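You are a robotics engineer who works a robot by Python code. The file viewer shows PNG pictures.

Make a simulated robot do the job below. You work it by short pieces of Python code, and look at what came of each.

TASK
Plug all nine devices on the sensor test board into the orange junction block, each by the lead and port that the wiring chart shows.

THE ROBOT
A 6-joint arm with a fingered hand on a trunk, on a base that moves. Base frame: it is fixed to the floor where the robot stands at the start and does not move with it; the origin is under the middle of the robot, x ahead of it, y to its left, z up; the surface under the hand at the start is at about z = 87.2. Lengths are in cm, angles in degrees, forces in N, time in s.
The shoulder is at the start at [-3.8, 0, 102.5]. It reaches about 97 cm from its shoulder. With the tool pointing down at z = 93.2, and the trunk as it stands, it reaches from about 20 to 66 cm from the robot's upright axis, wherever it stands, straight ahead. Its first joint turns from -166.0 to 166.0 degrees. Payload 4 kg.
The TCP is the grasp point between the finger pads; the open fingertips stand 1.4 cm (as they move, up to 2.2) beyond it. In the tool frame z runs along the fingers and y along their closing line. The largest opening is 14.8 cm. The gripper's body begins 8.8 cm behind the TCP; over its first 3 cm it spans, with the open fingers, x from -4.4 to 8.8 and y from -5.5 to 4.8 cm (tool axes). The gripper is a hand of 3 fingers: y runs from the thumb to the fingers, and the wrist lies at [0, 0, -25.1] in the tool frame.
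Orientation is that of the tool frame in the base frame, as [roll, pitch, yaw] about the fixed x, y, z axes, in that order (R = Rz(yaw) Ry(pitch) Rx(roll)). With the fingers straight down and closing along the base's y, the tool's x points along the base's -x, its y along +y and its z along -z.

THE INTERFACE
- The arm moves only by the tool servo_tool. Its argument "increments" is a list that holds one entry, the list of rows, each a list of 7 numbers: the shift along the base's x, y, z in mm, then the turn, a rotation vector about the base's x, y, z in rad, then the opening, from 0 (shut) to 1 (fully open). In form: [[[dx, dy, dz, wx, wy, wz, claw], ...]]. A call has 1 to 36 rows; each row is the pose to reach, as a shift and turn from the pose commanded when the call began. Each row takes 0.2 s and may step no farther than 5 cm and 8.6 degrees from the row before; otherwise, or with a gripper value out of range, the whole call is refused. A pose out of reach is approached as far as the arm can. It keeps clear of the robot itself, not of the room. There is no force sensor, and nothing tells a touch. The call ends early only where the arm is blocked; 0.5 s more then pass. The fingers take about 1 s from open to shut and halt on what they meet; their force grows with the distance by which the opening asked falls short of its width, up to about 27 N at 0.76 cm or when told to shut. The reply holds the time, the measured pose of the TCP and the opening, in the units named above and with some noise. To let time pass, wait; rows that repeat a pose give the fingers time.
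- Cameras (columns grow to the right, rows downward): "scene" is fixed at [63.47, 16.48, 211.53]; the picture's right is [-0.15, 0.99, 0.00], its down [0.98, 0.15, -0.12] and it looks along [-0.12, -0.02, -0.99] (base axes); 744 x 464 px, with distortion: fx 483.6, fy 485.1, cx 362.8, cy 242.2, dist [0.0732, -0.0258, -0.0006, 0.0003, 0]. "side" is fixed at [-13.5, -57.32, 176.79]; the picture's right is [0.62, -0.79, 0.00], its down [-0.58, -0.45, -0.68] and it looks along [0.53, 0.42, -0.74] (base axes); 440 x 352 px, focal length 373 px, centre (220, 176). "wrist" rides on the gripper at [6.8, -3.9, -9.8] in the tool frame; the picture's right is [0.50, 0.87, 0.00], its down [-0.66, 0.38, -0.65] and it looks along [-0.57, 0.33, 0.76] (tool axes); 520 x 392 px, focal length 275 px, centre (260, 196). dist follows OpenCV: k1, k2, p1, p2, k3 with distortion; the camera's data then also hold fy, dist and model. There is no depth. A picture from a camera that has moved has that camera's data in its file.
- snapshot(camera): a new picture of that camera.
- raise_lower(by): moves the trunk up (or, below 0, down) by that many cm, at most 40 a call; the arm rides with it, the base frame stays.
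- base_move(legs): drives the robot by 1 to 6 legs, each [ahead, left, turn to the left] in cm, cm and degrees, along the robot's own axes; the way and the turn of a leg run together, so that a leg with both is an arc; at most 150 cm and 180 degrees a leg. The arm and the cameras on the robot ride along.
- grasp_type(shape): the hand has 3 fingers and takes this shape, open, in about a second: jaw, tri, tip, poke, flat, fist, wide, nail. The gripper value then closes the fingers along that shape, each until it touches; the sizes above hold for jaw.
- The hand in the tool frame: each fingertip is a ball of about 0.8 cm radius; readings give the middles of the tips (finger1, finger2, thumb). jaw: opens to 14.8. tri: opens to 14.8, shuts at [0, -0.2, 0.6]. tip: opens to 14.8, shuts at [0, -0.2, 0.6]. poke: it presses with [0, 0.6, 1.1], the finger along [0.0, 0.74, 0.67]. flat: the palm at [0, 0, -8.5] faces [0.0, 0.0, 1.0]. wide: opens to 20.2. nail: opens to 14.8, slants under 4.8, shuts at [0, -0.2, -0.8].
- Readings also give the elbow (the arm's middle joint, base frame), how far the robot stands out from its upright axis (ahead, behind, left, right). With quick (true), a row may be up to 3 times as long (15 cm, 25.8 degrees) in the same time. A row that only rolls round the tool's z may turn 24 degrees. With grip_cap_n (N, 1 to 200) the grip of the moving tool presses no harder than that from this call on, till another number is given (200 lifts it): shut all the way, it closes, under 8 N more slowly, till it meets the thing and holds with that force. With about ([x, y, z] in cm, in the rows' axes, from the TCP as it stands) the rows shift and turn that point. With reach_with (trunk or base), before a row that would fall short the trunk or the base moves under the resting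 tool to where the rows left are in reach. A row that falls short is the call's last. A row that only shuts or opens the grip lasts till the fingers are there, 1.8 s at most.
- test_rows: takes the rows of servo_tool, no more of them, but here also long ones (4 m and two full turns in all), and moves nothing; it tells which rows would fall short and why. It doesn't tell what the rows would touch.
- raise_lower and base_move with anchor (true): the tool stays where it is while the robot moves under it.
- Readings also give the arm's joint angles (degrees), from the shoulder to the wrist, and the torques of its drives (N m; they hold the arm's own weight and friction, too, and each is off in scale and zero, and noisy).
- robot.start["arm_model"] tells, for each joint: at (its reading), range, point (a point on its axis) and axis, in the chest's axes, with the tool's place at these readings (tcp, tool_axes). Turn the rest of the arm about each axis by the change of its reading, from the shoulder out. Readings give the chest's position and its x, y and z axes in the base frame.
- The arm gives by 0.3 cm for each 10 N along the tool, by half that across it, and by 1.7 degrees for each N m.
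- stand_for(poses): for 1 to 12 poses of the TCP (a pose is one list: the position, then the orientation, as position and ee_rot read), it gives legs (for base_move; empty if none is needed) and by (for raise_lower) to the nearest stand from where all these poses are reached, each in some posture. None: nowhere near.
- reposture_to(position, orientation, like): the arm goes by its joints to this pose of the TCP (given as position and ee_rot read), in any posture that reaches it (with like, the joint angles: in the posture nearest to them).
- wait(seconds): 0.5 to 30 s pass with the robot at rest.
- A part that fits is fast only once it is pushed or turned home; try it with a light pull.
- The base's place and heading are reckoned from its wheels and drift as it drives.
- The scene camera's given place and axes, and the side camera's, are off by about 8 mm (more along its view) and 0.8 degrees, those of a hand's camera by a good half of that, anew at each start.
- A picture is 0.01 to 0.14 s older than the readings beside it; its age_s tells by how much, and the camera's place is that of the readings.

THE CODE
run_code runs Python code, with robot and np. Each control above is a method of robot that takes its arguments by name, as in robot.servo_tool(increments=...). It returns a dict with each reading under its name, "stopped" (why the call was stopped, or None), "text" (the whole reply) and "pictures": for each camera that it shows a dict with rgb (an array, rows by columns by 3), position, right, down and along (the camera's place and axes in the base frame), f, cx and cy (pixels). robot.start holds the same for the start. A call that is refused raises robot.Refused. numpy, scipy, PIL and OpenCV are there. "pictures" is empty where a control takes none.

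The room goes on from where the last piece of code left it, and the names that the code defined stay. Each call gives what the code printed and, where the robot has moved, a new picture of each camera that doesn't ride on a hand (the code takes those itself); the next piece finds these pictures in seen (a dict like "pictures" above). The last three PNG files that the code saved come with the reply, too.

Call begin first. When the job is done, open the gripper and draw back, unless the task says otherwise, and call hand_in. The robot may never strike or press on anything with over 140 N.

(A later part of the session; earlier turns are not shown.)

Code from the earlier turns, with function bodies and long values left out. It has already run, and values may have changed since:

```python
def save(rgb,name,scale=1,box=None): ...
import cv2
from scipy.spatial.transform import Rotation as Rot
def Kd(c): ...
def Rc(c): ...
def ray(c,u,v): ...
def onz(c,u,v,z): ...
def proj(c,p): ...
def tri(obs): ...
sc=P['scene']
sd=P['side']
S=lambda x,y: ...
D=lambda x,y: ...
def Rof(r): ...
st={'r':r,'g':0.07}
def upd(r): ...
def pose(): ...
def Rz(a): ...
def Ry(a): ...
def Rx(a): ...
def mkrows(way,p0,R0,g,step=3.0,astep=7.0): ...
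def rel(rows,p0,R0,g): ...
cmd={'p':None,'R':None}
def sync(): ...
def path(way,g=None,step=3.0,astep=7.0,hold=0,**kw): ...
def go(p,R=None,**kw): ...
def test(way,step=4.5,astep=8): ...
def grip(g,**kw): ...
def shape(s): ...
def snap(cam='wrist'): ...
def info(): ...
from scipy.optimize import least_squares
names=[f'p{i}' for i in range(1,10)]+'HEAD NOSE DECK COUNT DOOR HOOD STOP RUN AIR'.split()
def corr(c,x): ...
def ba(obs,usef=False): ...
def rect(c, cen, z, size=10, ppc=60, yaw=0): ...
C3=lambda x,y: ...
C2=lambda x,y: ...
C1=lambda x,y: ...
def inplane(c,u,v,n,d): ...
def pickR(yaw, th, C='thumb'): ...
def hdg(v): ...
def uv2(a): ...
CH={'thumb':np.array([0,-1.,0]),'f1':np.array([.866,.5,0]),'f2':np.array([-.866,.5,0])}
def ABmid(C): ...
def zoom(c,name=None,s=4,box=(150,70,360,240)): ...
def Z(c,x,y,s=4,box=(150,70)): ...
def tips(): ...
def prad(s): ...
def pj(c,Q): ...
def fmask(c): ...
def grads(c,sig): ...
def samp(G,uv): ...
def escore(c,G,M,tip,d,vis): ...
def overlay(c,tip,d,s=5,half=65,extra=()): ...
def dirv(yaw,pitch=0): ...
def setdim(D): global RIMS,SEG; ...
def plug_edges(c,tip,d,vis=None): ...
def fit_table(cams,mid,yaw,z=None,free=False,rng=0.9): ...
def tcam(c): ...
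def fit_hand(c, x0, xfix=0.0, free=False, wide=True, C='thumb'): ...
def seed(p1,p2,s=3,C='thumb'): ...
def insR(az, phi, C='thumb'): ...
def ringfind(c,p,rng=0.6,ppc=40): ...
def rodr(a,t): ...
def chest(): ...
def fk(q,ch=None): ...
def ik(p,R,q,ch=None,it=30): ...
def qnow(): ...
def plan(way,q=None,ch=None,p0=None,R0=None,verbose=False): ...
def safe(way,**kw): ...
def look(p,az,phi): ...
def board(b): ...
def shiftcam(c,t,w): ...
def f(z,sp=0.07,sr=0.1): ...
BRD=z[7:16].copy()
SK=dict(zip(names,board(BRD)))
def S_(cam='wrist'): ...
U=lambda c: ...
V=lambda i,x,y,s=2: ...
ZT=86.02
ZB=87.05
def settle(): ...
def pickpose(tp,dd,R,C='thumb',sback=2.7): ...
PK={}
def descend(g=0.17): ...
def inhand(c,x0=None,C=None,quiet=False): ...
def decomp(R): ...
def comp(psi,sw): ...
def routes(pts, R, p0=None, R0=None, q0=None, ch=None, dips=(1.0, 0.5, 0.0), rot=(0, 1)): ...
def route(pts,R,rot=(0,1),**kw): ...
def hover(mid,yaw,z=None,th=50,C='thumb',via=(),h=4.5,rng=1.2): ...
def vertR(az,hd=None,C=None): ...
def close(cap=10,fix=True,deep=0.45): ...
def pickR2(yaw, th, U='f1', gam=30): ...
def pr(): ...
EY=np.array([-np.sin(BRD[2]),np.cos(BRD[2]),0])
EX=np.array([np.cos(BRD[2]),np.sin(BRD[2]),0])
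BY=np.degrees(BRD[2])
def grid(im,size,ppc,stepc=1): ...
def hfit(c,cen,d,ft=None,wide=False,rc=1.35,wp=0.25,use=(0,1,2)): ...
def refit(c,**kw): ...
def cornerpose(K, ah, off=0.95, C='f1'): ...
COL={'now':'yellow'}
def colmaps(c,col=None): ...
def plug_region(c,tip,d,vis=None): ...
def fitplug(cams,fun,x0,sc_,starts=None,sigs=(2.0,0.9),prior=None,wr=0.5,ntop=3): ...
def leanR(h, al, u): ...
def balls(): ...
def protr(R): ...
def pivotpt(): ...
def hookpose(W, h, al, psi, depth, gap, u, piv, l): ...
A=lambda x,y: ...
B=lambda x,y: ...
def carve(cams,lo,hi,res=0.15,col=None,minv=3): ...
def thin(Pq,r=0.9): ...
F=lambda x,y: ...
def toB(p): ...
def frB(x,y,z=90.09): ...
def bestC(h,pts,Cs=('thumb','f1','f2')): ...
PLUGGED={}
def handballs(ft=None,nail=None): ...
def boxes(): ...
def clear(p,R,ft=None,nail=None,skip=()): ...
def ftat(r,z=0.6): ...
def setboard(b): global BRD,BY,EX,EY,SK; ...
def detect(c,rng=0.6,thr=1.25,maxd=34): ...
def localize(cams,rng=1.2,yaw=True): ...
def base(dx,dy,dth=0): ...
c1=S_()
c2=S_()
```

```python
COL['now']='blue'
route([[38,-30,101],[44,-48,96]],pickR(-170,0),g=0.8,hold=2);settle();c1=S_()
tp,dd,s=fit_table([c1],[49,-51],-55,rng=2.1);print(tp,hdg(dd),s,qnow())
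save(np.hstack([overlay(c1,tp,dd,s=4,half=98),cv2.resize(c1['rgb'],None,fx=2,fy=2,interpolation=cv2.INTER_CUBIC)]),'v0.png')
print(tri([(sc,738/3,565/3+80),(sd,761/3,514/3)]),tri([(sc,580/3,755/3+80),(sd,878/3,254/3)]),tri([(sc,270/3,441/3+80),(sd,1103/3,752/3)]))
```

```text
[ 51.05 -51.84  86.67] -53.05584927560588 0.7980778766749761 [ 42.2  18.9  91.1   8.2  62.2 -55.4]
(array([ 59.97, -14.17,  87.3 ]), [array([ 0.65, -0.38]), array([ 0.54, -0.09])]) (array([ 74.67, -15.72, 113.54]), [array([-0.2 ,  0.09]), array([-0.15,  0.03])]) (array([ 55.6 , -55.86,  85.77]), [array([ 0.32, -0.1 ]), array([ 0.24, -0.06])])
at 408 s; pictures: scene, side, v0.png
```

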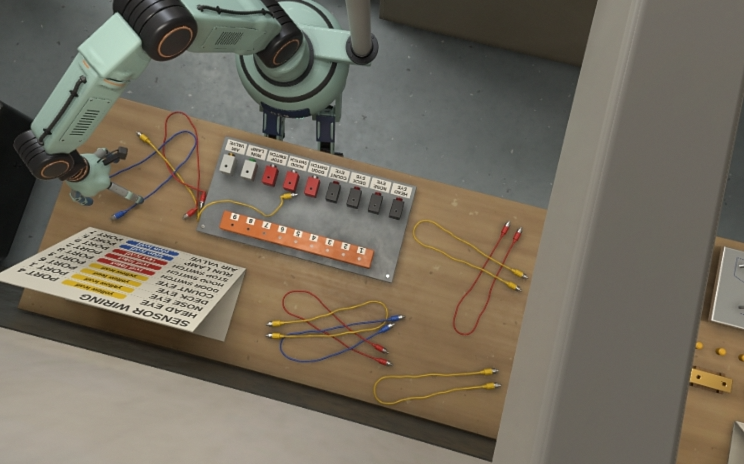

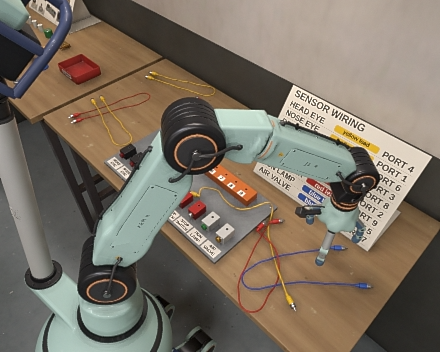

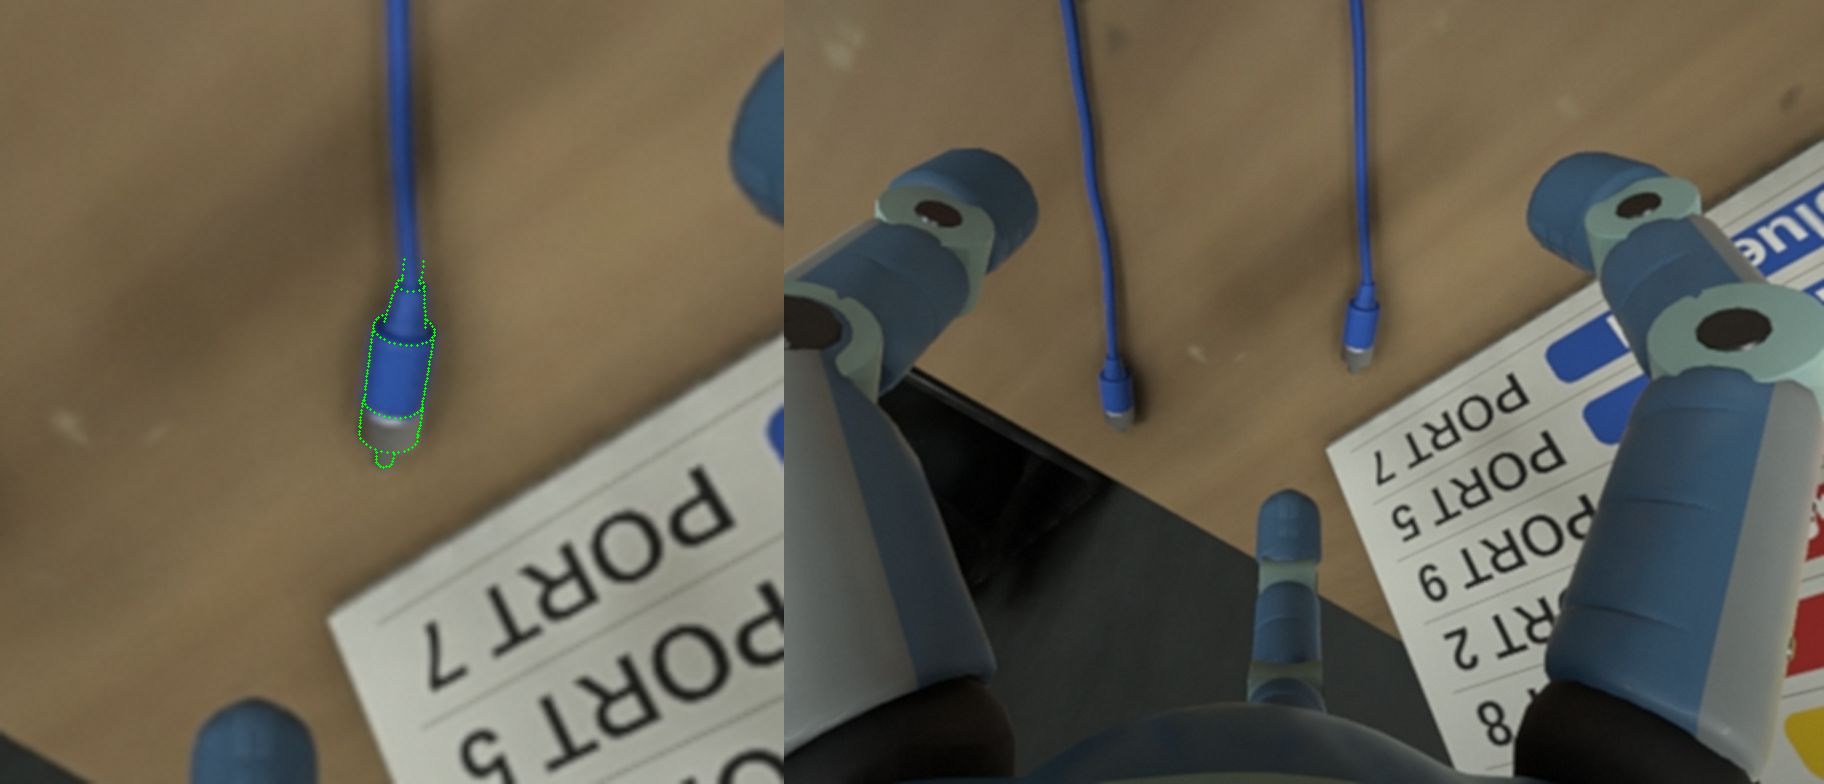

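```python
cc=onz(c1,(1327-784)/2,450/2,86.1);print(cc,toB(cc))
CHB=toB(cc)[:2]
def chartdist(q):
    # q in board axes; tent with its front foot through CHB, turned 1.2 deg, 41.5 wide
    y=q[:,1]-CHB[1];x=q[:,0]-CHB[0]+0.02*y;z=q[:,2]-ZT
    dface=np.maximum(-(x*26.8-z*14.7)/30.57,((x-29.4)*26.8+z*14.7)/30.57);dy=np.maximum(-y,y-42)
    return np.where((dface>0)&(dy>0),np.hypot(dface,dy),np.maximum(dface,dy))
def clear(p,R,ft=None,nail=None,skip=()):
    c,r=handballs(ft,nail);w=p+c@R.T;v=w-SK['p5'];q=np.c_[v@EX,v@EY,w[:,2]]
    d=chartdist(q)-r;best=(round(float(d.min()),2),'chart',int(d.argmin()))
    for n,lo,hi in boxes():
        if n in skip: continue
        d=np.maximum(np.array(lo)-q,q-np.array(hi));d=np.linalg.norm(np.maximum(d,0),axis=1)+np.minimum(d.max(1),0)-r
        if d.min()<best[0]: best=(round(float(d.min()),2),n,int(d.argmin()))
    return best
FN=('f1','f2','thumb')
def tvpose(tp,dd,T,side,sT=2.2):
    R=pickR(hdg(dd)+90*side,0,T);g=tp-sT*dd;g[2]=tp[2]+0.10
    return g-R@(0.48*CH[T]+[0,0,0.6]),R
def tvopts(tp,dd):
    for T in FN:
        for side in (1,-1):
            p,R=tvpose(tp,dd,T,side);w,Q_,d_=routes([p+[0,0,6]],R)
            ca=(hdg(R@[7,-3.7,0])-hdg(dd)+180)%360-180
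            print(T,side,'cam az %.0f'%ca,clear(p+[0,0,0.1],R,ftat(2.3),False,skip=('table','board') if tp[2]>87.3 else ('table',)),(round(d_),Q_[-1][5].round()) if w else 'no route')
tvopts(tp,dd)
```

```text
[ 54.04 -56.91  86.1 ] [ 10.03 -53.21  86.1 ]
f1 1 cam az 148 (2.53, 'chart', 2) (-33, np.float64(-20.0))
f1 -1 cam az -32 (1.18, 'chart', 16) (-213, np.float64(161.0))
f2 1 cam az -92 (2.53, 'chart', 9) (87, np.float64(-140.0))
f2 -1 cam az 88 (1.18, 'chart', 2) (-93, np.float64(41.0))
thumb 1 cam az 28 (1.63, 'chart', 22) (-153, np.float64(100.0))
thumb -1 cam az -152 (1.18, 'chart', 9) (27, np.float64(-79.0))
at 408 s; pictures: none, as the robot has not moved
```

```python
def approach(tp,dd,T,side,sT=2.2,via=(),g=0.19):
    z=tp[2];p,R=tvpose(tp,dd,T,side,sT)
    route(list(via)+[p+[0,0,5]],R,g=0.4,grip_cap_n=5);go(p+[0,0,2.5],R,hold=2);settle();c=S_()
    tp,dd,s=fit_table([c],tp-2.7*dd,hdg(dd),z,rng=0.6);print('2.5cm',tp,round(hdg(dd),1),round(s,2))
    p,R=tvpose(tp,dd,T,side,sT)
    go(p+[0,0,2.0],R,g=g,hold=2);go(p+[0,0,0.35],R,hold=2,step=0.6);settle();c=S_()
    tp,dd,s=fit_table([c],tp-2.7*dd,hdg(dd),z,rng=0.6)
    p2,_=tvpose(tp,dd,T,side,sT);print('low',tp,round(hdg(dd),1),round(s,2),'off',p2-p,'err',pose()[0]-cmd['p'])
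    PK.update(tp=tp,dd=dd,T=T,side=side,sT=sT,p=p2,R=R,low=c)
    return overlay(c,tp,dd,s=4,half=60)
def take(cap=6,deep=0.12,lift=2.0):
    p,R,tp,dd=[PK[k] for k in ('p','R','tp','dd')]
    go(p+[0,0,0.3],R);go(p-[0,0,deep],R,hold=2,step=0.3);pr()
    grip(0,grip_cap_n=cap);pr()
    go(p+[0,0,lift],R,step=0.6,hold=2);pr();c=S_()
    return hfit(c,R.T@(tp-2.4*dd-p),R.T@dd,rc=1.25,wide=True)
i1=approach(tp,dd,'thumb',1,via=[[44,-46,96]])
i2=take()
upd(robot.wait(seconds=10));c=S_();i3=refit(c,rc=1.25)
save(np.hstack([i1,i2,i3]),'v0.png')
```

```text
2.5cm [ 51.2  -52.    86.67] -53.2 0.72
low [ 51.25 -52.12  86.67] -52.4 0.71 off [ 0.03 -0.14  0.  ] err [-0.02  0.17 -0.01]
[-0.12 -0.03  0.32] [[1.87, 1.11, 0.62], [-1.96, 1.14, 0.58], [0.03, -2.23, 0.62]] [0.93 0.97 0.93] [-23.09, 1.17, -2.62, -0.1] 2.74
[-0.09 -0.    0.29] [[1.28, 0.87, 0.54], [-1.12, 0.83, 0.53], [0.07, -1.74, 0.57]] [0.98 0.99 0.95] [-24.03, 0.84, -2.01, -0.23] 1.82
[-0.03  0.07  0.06] [[0.94, 0.78, 0.38], [-1.0, 0.87, 0.39], [0.07, -1.74, 0.57]] [3.03 3.02 2.84] [-25.94, 0.81, -3.5, -0.13] 1.89
hfit tip [ 2.2  -0.55  0.82] dir [ 1.   -0.01 -0.03] phi 91.9 score 0.62 dist [1.4  1.49 1.25] s [1.26 3.2  2.11]
hfit tip [ 2.2  -0.55  0.83] dir [ 1.   -0.01 -0.03] phi 91.8 score 0.62 dist [1.41 1.49 1.26] s [1.26 3.2  2.11]
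at 432 s; pictures: scene, side, v0.png
```

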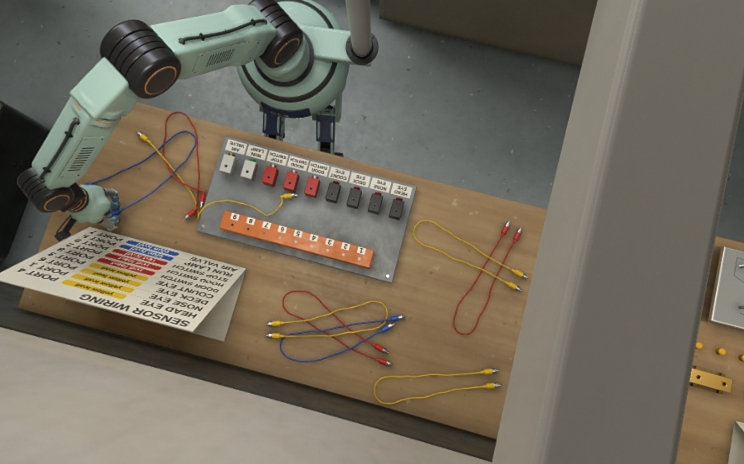

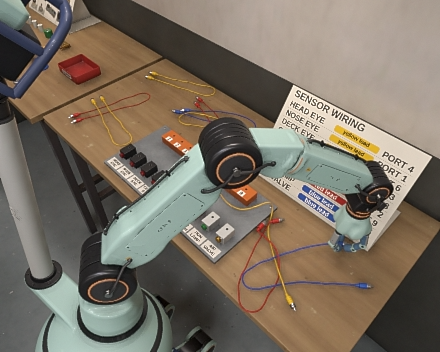

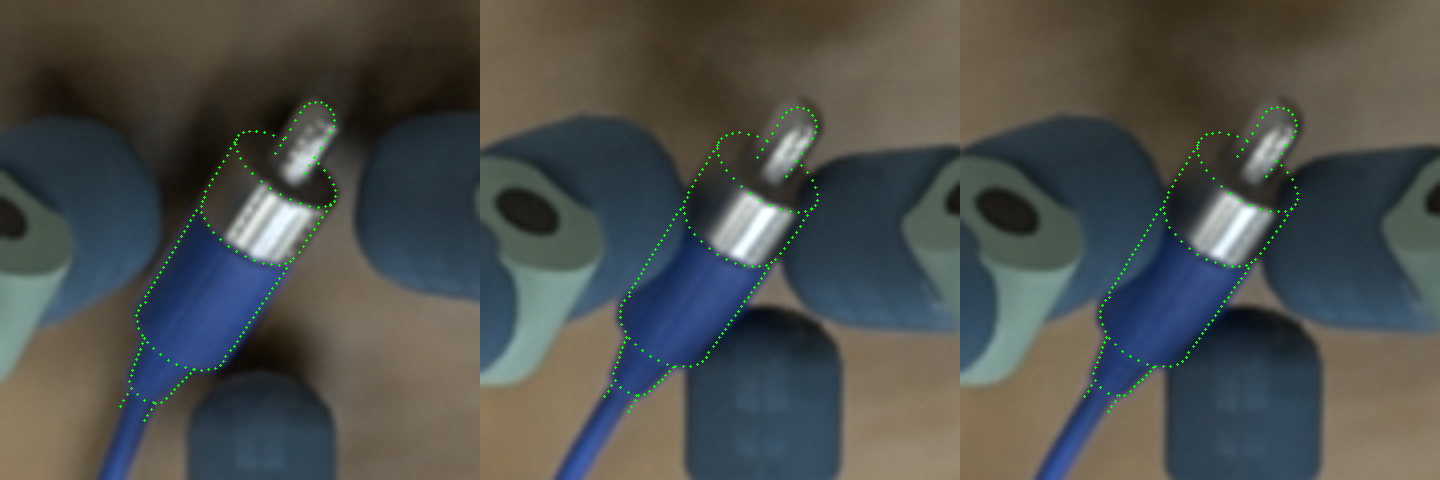

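```python
def protr(R):
    c,r=handballs();return -(R@(PK['htp']-0.2*PK['hd']))[2]+0.2-np.max(-(c[:21]@R.T)[:,2]+r[:21])
for ua in (0,-10,-20,-30,-40):
    print(ua,[round(protr(leanR(83,al,uv2(ua))),2) for al in (20,30,40,45,50,55,60)])
W=SK['AIR']-1.5*EY-0.8*EX;h=BY+90
for ua in (-10,-20):
    R=leanR(h,48,uv2(ua));p=W-uv2(h)*(0.2+0.35)-[0,0,0.5-0.2]-R@(PK['htp']-0.2*PK['hd'])
    w,Q_,d_=routes([cmd['p']+[0,0,8],[36,-34,99],p+[0,0,3]],R);print(clear(p,R),d_,Q_[-1])
```

```text
0 [np.float64(0.19), np.float64(0.32), np.float64(0.43), np.float64(0.4), np.float64(0.25), np.float64(0.08), np.float64(-0.22)]
-10 [np.float64(0.23), np.float64(0.43), np.float64(0.57), np.float64(0.63), np.float64(0.51), np.float64(0.36), np.float64(0.21)]
-20 [np.float64(0.13), np.float64(0.33), np.float64(0.51), np.float64(0.58), np.float64(0.65), np.float64(0.64), np.float64(0.51)]
-30 [np.float64(0.02), np.float64(0.17), np.float64(0.3), np.float64(0.35), np.float64(0.4), np.float64(0.44), np.float64(0.47)]
-40 [np.float64(-0.11), np.float64(-0.01), np.float64(0.06), np.float64(0.09), np.float64(0.12), np.float64(0.14), np.float64(0.0)]
(0.06, 'AIR', 2) 125.99953745844243 [-12.49  -0.   136.28 -52.56  66.37  66.58]
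(0.32, 'AIR', 2) 115.99953745844243 [-12.72  -0.4  136.87 -52.51  66.38  76.85]
at 432 s; pictures: none, as the robot has not moved
```

```python
def slerp(a,b,ang):
    ax=np.cross(a,b);n=np.linalg.norm(ax);t=np.arctan2(n,a@b)
    return b.copy() if t<=np.radians(ang) else Rot.from_rotvec(ax/n*np.radians(ang)).as_matrix()@a
def angle(a,b): return np.degrees(np.arccos(np.clip(a@b,-1,1)))
def protr(R,tc=None):
    tc=PK['htp']-0.2*PK['hd'] if tc is None else tc
    c,r=handballs();return -(R@tc)[2]+0.2-np.max(-(c[:21]@R.T)[:,2]+r[:21])
HK={}
def hookstart(W,h,via=(),al=48):
    u=PK['hd'][:2]
    best=max([(protr(leanR(h,al,Rz(a)@np.r_[u,0]))-0.004*abs(a),a) for a in range(-25,26,3)]);u=Rz(best[1])@np.r_[u,0]
    R=leanR(h,al,u);dep=min(0.6,protr(R)-0.05)
    p=W-uv2(h)*(0.2+0.4)-[0,0,dep-0.2]-R@(PK['htp']-0.2*PK['hd'])
    route(list(via)+[p+[0,0,4]],R,step=2.5);go(p+[0,0,1.2],R,hold=2,step=1);settle();c=S_()
    im=refit(c,rc=1.3,wide=True)
    dep=min(0.6,protr(R)-0.05);p=W-uv2(h)*(0.2+0.4)-[0,0,dep-0.2]-R@(PK['htp']-0.2*PK['hd'])
    print('depth %.2f'%dep,clear(p,R),[(n,(q-SK[n])[:2]) for n,q,s in detect(c)])
    HK.update(W=W,h=h,al=al,u=u,p=p,R=R,dep=dep,c=c)
    return im
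def hookstep(dphi,df=np.array([0,0,1.]),dal=0,depth=0.62):
    W,h=HK['W'],HK['h'];piv,l=pivotpt();d2=slerp(PK['hd'],df,dphi);tc=piv+(l-0.2)*d2
    al=HK['al']-dal;R=leanR(h,al,HK['u']);dep=min(depth,protr(R,tc)-0.03)
    tw=W-uv2(h)*0.2-[0,0,dep-0.2]
    if 'tw' in HK: tw=tw+np.cross([0,0,1.],uv2(h))*((HK['tw']-tw)@np.cross([0,0,1.],uv2(h)))
    p=tw-R@tc;cl=clear(p,R)
    if cl[0]<-0.1: raise RuntimeError(f'clearance {cl}')
    go(p,R,hold=2,step=0.25,astep=3);HK['al']=al;c=S_();HK['c']=c
    im=hfit(c,piv+(l-2.4)*d2,d2,rc=1.3,wide=True)
    pp,RR=pose();t=pp+RR@(PK['htp']-0.2*PK['hd']);dw=RR@PK['hd']
    print('   al',al,'dep %.2f'%dep,'tip to wall %.2f below top %.2f'%((W-t)@uv2(h)-0.2,W[2]-t[2]+0.2),'world dir',dw,'err',pp-cmd['p'])
    return im
i1=hookstart(SK['AIR']-1.5*EY-0.8*EX,BY+90,via=[cmd['p']+[0,0,8],[36,-34,99]])
save(np.hstack([i1,cv2.resize(HK['c']['rgb'],(637,480))]),'v0.png')
```

```text
hfit tip [ 2.28 -0.68  0.62] dir [ 1.   -0.03 -0.09] phi 95.4 score 0.54 dist [1.37 1.43 1.15] s [1.43 3.18 2.16]
depth 0.60 (0.16, 'AIR', 2) []
at 439 s; pictures: scene, side, v0.png
```

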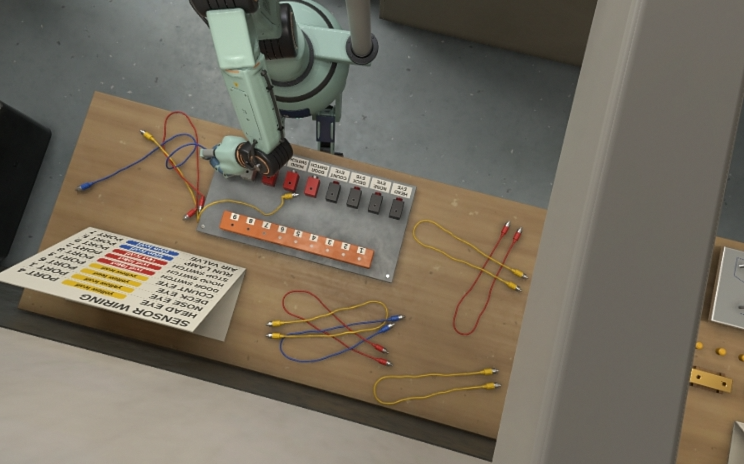

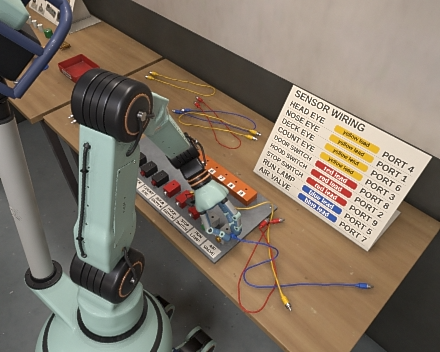

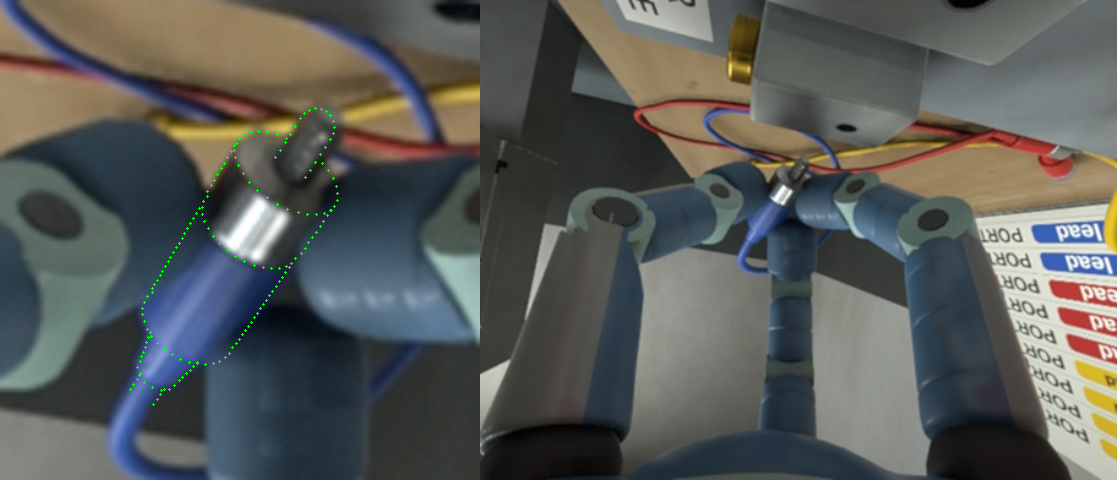

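```python
grip(0,grip_cap_n=4)
go(HK['p'],HK['R'],hold=2,step=0.4);pr();c=S_();ims=[refit(c,rc=1.3)]
ims.append(hookstep(12))
ims.append(hookstep(15))
save(np.hstack(ims),'v0.png')
```

```text
[-0.16  0.24  0.06] [[0.89, 0.79, 0.35], [-0.86, 0.81, 0.41], [0.07, -1.74, 0.57]] [5.09 6.3  4.98] [-14.02, 1.09, -0.1, -0.19] 1.67
hfit tip [ 2.23 -0.62  0.76] dir [ 1.   -0.03 -0.09] phi 94.9 score 0.46 dist [1.47 1.49 1.24] s [1.33 3.08 2.1 ]
hfit tip [ 1.8  -0.61  0.59] dir [ 0.89 -0.11 -0.44] phi 116.0 score 0.37 dist [1.15 1.58 1.17] s [0.81 2.77 1.47]
   al 48 dep 0.62 tip to wall -0.19 below top -0.15 world dir [ 0.26  0.9  -0.36] err [0.01 0.05 0.13]
hfit tip [ 1.42 -0.08  1.7 ] dir [ 0.99  0.1  -0.1 ] phi 95.6 score 0.63 dist [1.26 1.35 1.34] s [0.66 2.   1.43]
   al 48 dep 0.45 tip to wall 0.81 below top 0.42 world dir [ 0.47  0.64 -0.61] err [-0.06  0.12  0.  ]
at 447 s; pictures: scene, side, v0.png
```

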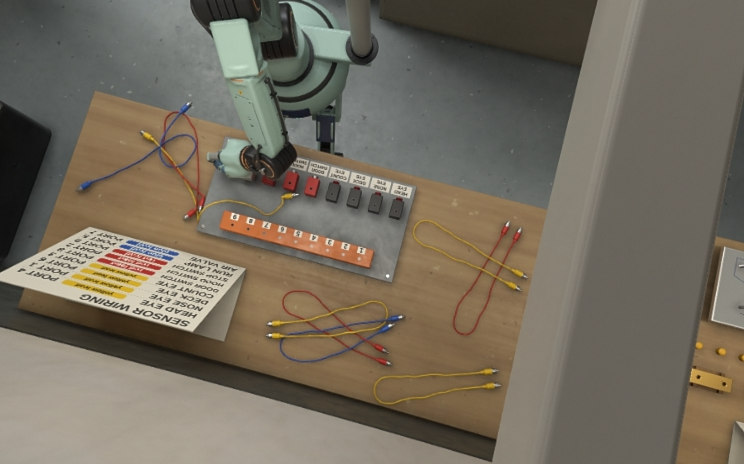

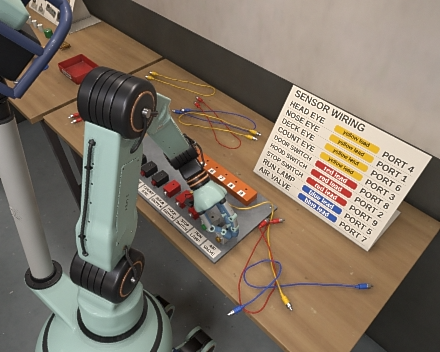

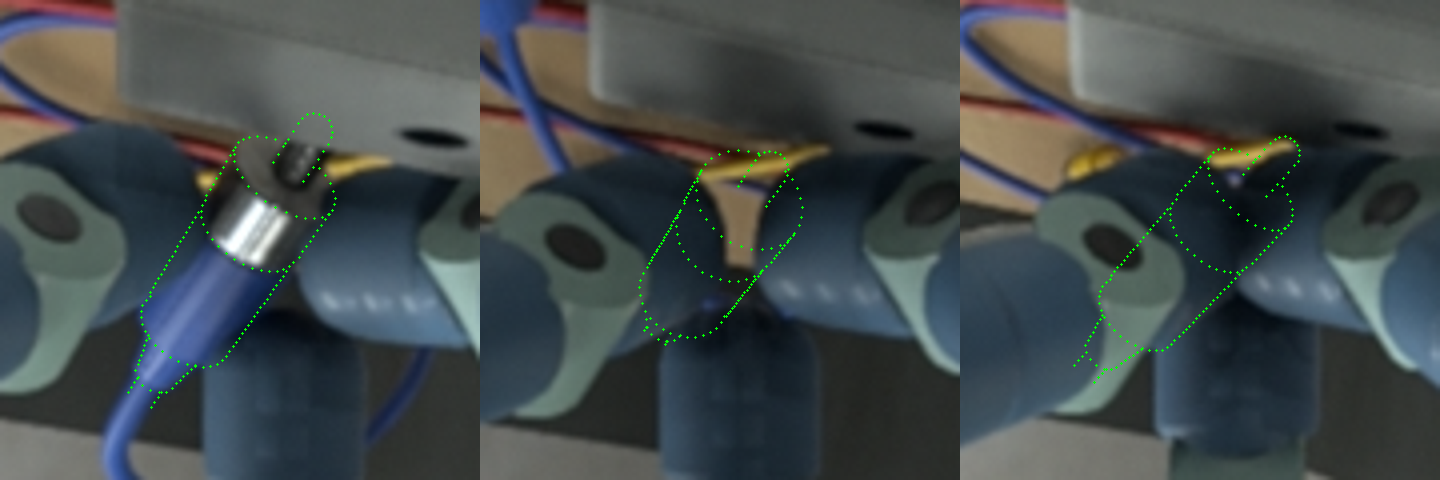

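```python
go(cmd['p']+[0,0,6],step=1.5)
route([[33,-32,101],[27,-39,98]],pickR(120,0),g=0.8,hold=2);settle();c1=S_()
route([[27,-41,98]],pickR(-150,0),g=0.8,hold=2);settle();c2=S_()
save(np.hstack([c1['rgb'],c2['rgb']]),'v0.png',1.6);print(qnow())
```

```text
OFF 3.9443503901149546 14.045284702586992 clock: 451.6
position: [29.41, -36.13, 99.23]
ee_rot: [172.1, 7.8, 38.1]
grip_width: 11.65
shape: tip
fingertips: [[5.79, 3.42, 0.59], [-5.77, 3.36, 0.62], [0.01, -6.69, 0.62]]
joint angles: [37.0, -13.3, 0.0, 128.6, -4.1, 50.6, 17.5]
joint torques: [-1.06, -9.59, 0.87, -3.1, -0.27, 0.0, 0.02]
elbow: [6.22, -11.44, 139.85]
out of reach, approached as far as the arm can: row 10 (row 10: the arm would meet the robot's body; short by 1.2 cm and 4.0 degrees)
joints allow a turn about the tool's z of: [150.0, -190.0]
trunk travel left (down, up): [-17.5, 14.2]
robot x, y, heading: [6.96, -14.47, -0.3]
stands out: [30.8, 31.3, 35.4, 29.3]
chest position: [0.16, -14.4, 102.97]
chest axes: [[0.9823, -0.0019, -0.1874], [0.0019, 1.0, -0.0001], [0.1874, -0.0002, 0.9823]]
Traceback (most recent call last):
  File "code73", line 3, in <module>
    route([[33,-32,101],[27,-39,98]],pickR(120,0),g=0.8,hold=2);settle();c1=S_()
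    ~~~~~^^^^^^^^^^^^^^^^^^^^^^^^^^^^^^^^^^^^^^^^^^^^^^^^^^^^^^
  File "code34", line 28, in route
    return path(way,**kw)
  File "code5", line 43, in path
    print('OFF',e,ea,r['text']); sync(); raise RuntimeError('move fell short')
                                         ^^^^^^^^^^^^^^^^^^^^^^^^^^^^^^^^^^^^^
RuntimeError: move fell short
at 452 s; pictures: scene, side
```

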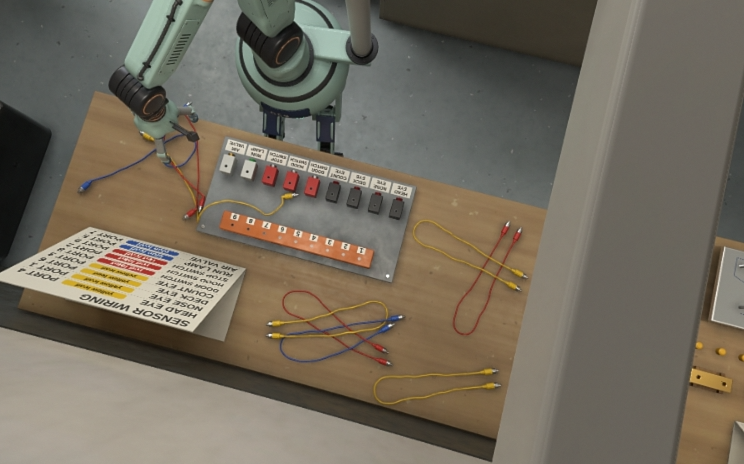

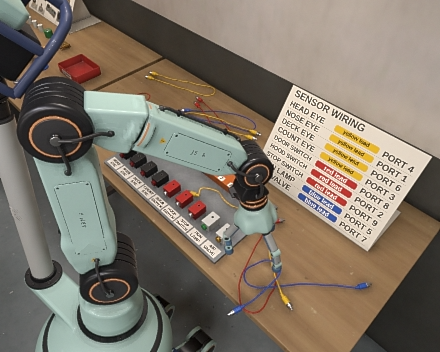

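```python
go([33,-34,102],pickR(120,0))
base(-8,3)
route([[24,-38,97]],pickR(120,0),g=0.8,hold=2);settle();c1=S_()
route([[23,-39,96]],pickR(-150,0),g=0.8,hold=2);settle();c2=S_()
route([[23,-39,96]],pickR(-70,0),g=0.8,hold=2);settle();c3=S_()
save(np.hstack([c1['rgb'],c2['rgb'],c3['rgb']]),'v0.png',1.2);print(qnow())
```

```text
[-1.09, -11.53, -0.3] [24.99, -30.82, 102.06] None
[  49.1    1.4  118.5   10.3   53.7 -164.9]
at 464 s; pictures: scene, side, v0.png
```

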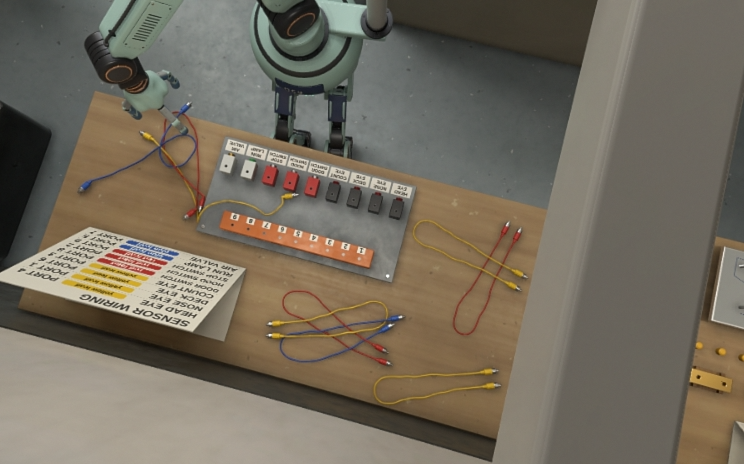

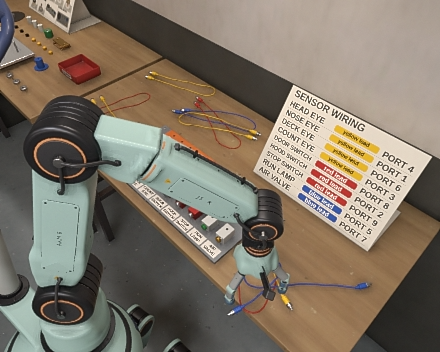

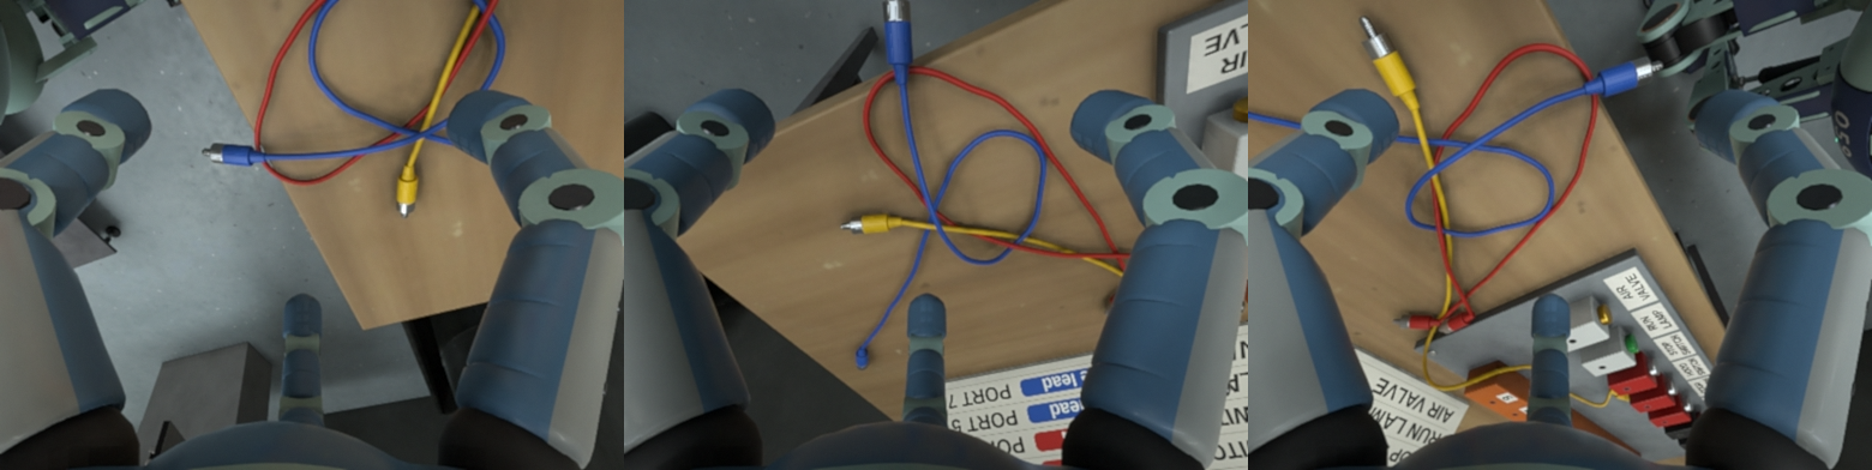

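```python
def fit3d(cams,tip,back):
    d=(tip-back)/np.linalg.norm(tip-back)
    fun=lambda x:(x[:3]+2.4*dirv(x[3]*20,x[4]*20),dirv(x[3]*20,x[4]*20))
    x,s=fitplug(cams,fun,[*((tip+back)/2),hdg(d)/20,np.degrees(np.arcsin(d[2]))/20],[0.15]*5);return *fun(x),s
G=lambda c,k,x,y:(c,(x-624*k+.5)/1.2-.5,(y+.5)/1.2-.5)
t_,e1_=tri([G(c1,0,203,153),G(c3,2,1663,66)]);r_,e2_=tri([G(c1,0,266,158),G(c2,1,902,85),G(c3,2,1588,89)]);print(t_,r_,e1_,e2_)
tp,dd,s=fit3d([c1,c2,c3],t_,r_);print(tp,dd,hdg(dd),s)
print(onz(*G(c1,0,263,165),ZT),onz(*G(c1,0,180,0),ZT),onz(*G(c1,0,364,329),ZT))
tvopts(tp,dd)
```

```text
[ 16.1  -37.08  85.83] [ 20.1  -39.11  86.91] [array([-1.22,  0.03]), array([-1.45, -0.05])] [array([-1.9 , -0.47]), array([-1.53, -0.99]), array([-2.97,  1.45])]
[ 16.2  -37.06  85.48] [-0.84  0.45 -0.31] 152.07079856970537 0.7188619889909785
[ 19.36 -39.92  86.02] [ 21.2  -29.87  86.02] [ 17.19 -62.63  86.02]
f1 1 cam az 148 (10.92, 'board', 19) (-288, np.float64(117.0))
f1 -1 cam az -32 (8.77, 'board', 5) (-108, np.float64(-64.0))
f2 1 cam az -92 (8.98, 'board', 22) (-168, np.float64(-3.0))
f2 -1 cam az 88 (8.77, 'board', 12) no route
thumb 1 cam az 28 (10.92, 'board', 12) (-48, np.float64(-123.0))
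thumb -1 cam az -152 (8.77, 'board', 19) (-228, np.float64(56.0))
at 464 s; pictures: none, as the robot has not moved
```

```python
def tvpose(tp,dd,T,side,sT=2.2,up=0.10):
    R=pickR(hdg(dd)+90*side,0,T);dh=uv2(hdg(dd));ax=np.cross(dh,dd);n=np.linalg.norm(ax)
    if n>1e-6: R=Rot.from_rotvec(ax/n*np.arcsin(n)).as_matrix()@R
    return tp-sT*dd-R@(0.48*CH[T]+[0,0,0.6+up]),R
route([[30,-36,100]],pickR(170,0))
base(-6,6)
p,R=tvpose(tp,dd,'f1',-1,2.1,0.0)
print(test([(p+[0,0,5],R),(p,R)]))
route([p+[0,0,5]],R,g=0.5,hold=2);settle();c1=S_()
go(p+[0,0,2.5],R,g=0.3,hold=2);settle();c2=S_()
x,s=fitplug([c2],lambda x:(np.array([x[0],x[1],tp[2]]),dirv(x[2]*20,-18)),[tp[0],tp[1],hdg(dd)/20],[.15]*3,[np.array([i,j,0]) for i in np.arange(-1.2,1.3,.3) for j in np.arange(-1.2,1.3,.3)])
tp2,dd2=np.array([x[0],x[1],tp[2]]),dirv(x[2]*20,-18);print(tp2,hdg(dd2),s)
save(np.hstack([overlay(c2,tp2,dd2,s=4,half=60),cv2.resize(c2['rgb'],(637,480))]),'v0.png')
```

```text
[-6.98, -5.51, -0.2] [24.17, -30.14, 100.14] None
every row is in reach
fingertips at the last pose, as now bent (base frame): [[20.8, -32.5, 86.0], [21.0, -44.0, 87.8], [11.3, -38.8, 84.3]]
[ 16.14 -37.15  85.48] 152.09820705570712 0.7671392294032868
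at 475 s; pictures: scene, side, v0.png
```

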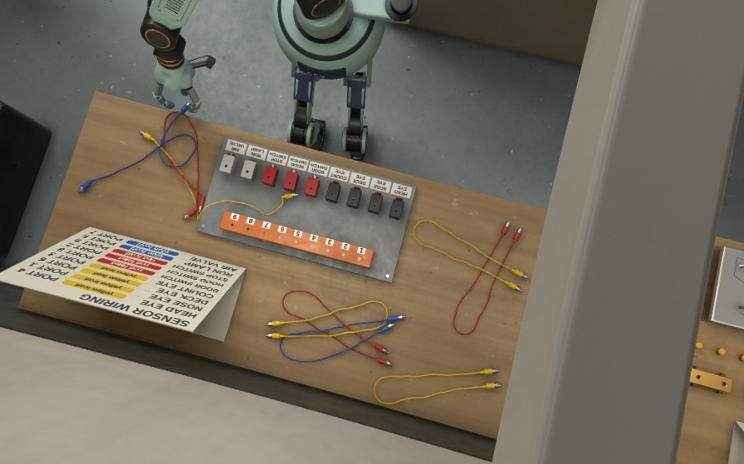

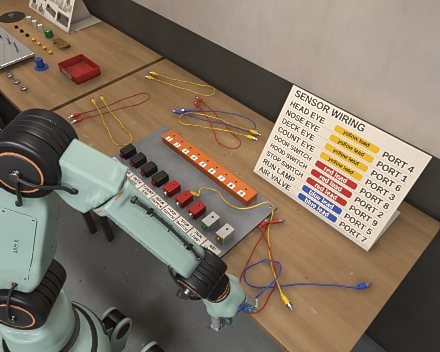

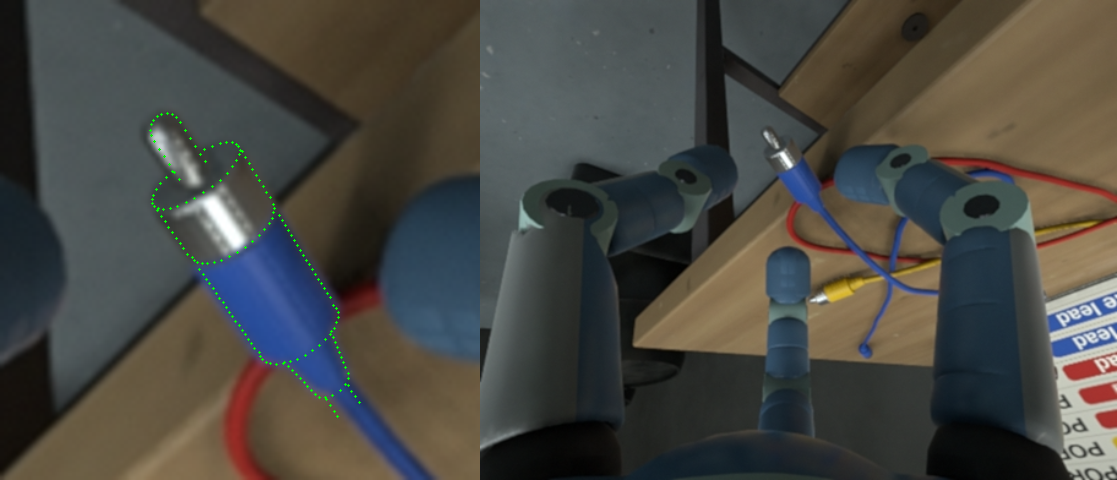

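```python
tp,dd=tp2,dd2
p,R=tvpose(tp,dd,'f1',-1,2.15,0.0)
go(p+[0,0,2],R,g=0.17,hold=2);go(p+[0,0,0.5],R,step=0.6,hold=1);pr();go(p,R,step=0.3,hold=2);pr();a=S_()
grip(0,grip_cap_n=6);pr()
go(p+[0,0,2.5],R,step=0.6,hold=2);pr();c=S_()
i2=hfit(c,R.T@(tp-2.4*dd-p),R.T@dd,rc=1.3,wide=True)
save(np.hstack([zoom(a,s=4,box=(190,100,310,220)),i2,cv2.resize(c['rgb'],(637,480))]),'v0.png')
```

```text
[-0.17  0.01 -0.02] [[1.83, 0.98, 0.6], [-1.76, 0.99, 0.63], [0.03, -2.08, 0.57]] [0.57 1.11 0.07] [-15.27, 0.91, -1.83, 0.16] 2.38
[-0.2   0.09 -0.16] [[1.83, 0.98, 0.6], [-1.76, 0.99, 0.63], [0.03, -2.08, 0.57]] [-0.07  0.47 -0.57] [-16.13, 0.8, -1.45, 0.07] 2.38
[-0.19  0.09 -0.16] [[0.85, 0.44, 0.39], [-0.82, 0.37, 0.43], [-0.03, -0.9, 0.37]] [ 0.14  0.35 -0.06] [-16.07, 1.05, -1.42, 0.07] 0.96
[-0.06  0.1  -0.02] [[0.65, 0.38, 0.57], [-0.61, 0.43, 0.75], [-0.05, -0.6, 0.57]] [2.63 2.67 2.48] [-15.78, 1.24, -1.98, -0.04] 0.02
hfit tip [ 0.56 -1.09  1.67] dir [-0.07 -0.88  0.47] phi 61.7 score 0.40 dist [1.03 1.29 1.  ] s [1.82 1.69 0.91]
at 481 s; pictures: scene, side, v0.png
```

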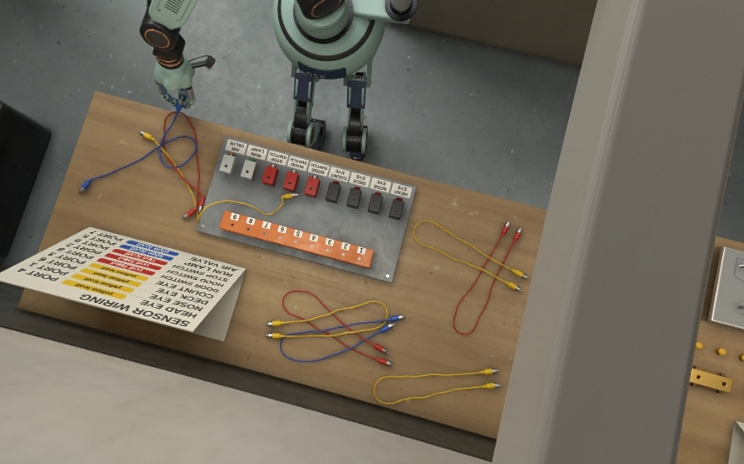

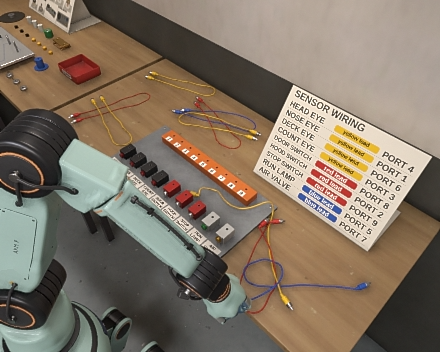

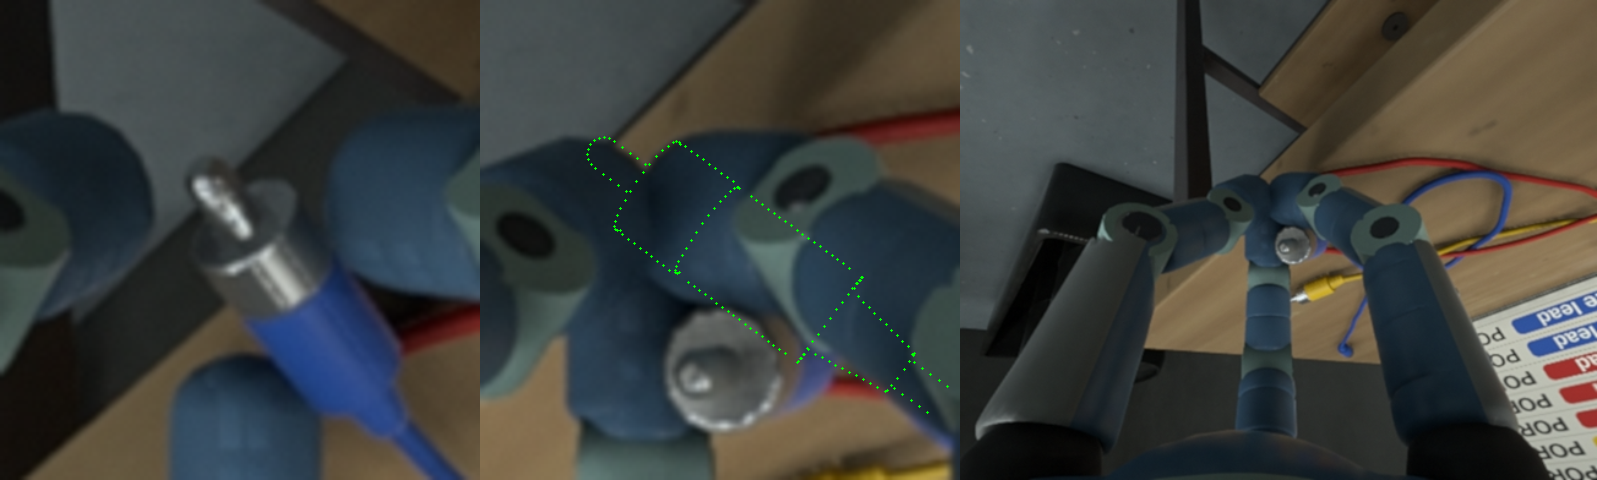

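```python
R=cmd['R']
R1=comp(decomp(R)[0],np.zeros(3))
safe([([22,-38,92],R),([29,-37,98],R1),([33,-37,106],R1)],step=1.2,hold=3);pr();c=S_();s=S_('side')
save(np.hstack([cv2.resize(c['rgb'],(796,600)),zoom(s,s=4,box=(200,190,390,340))]),'v0.png')
```

```text
[-0.08 -0.13 -0.12] [[0.65, 0.38, 0.57], [-0.61, 0.43, 0.75], [-0.05, -0.6, 0.57]] [19.29 19.11 19.29] [-21.78, 1.04, -3.28, -0.02] 0.02
at 489 s; pictures: scene, side, v0.png
```

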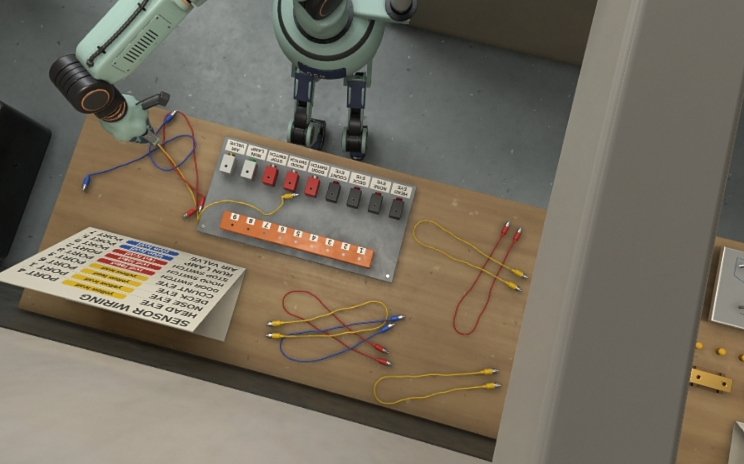

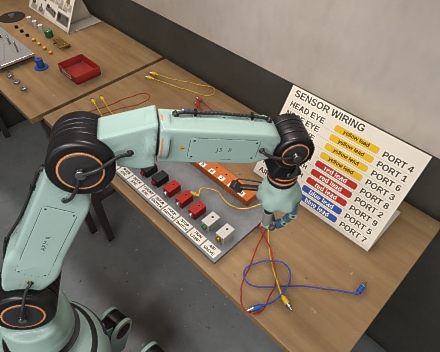

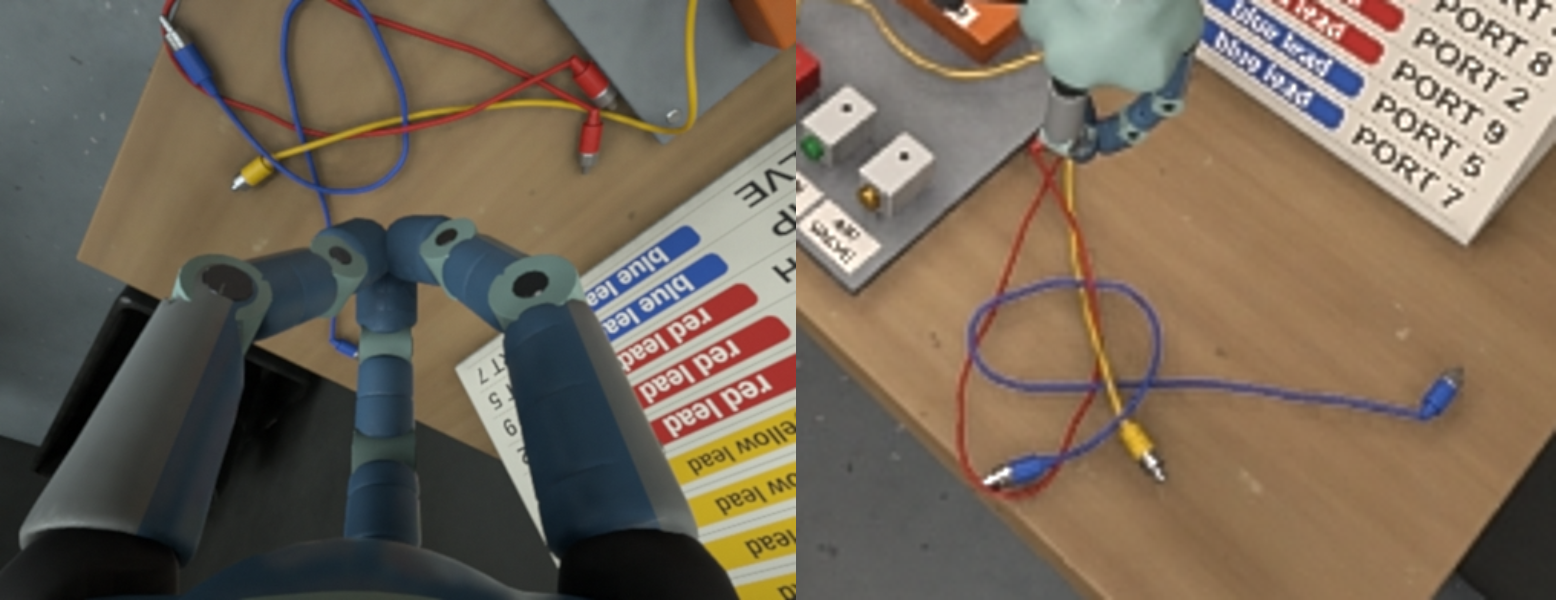

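```python
route([[24,-41,96]],pickR(-150,0),g=0.7,hold=2);settle();c2=S_()
route([[23,-41,94]],pickR(120,0),g=0.7,hold=2);settle();c1=S_()
save(np.hstack([c1['rgb'],c2['rgb']]),'v0.png',1.6);print(qnow())
```

```text
[ 49.5  16.1 101.1   9.7  56.1   5.3]
at 496 s; pictures: scene, side, v0.png
```

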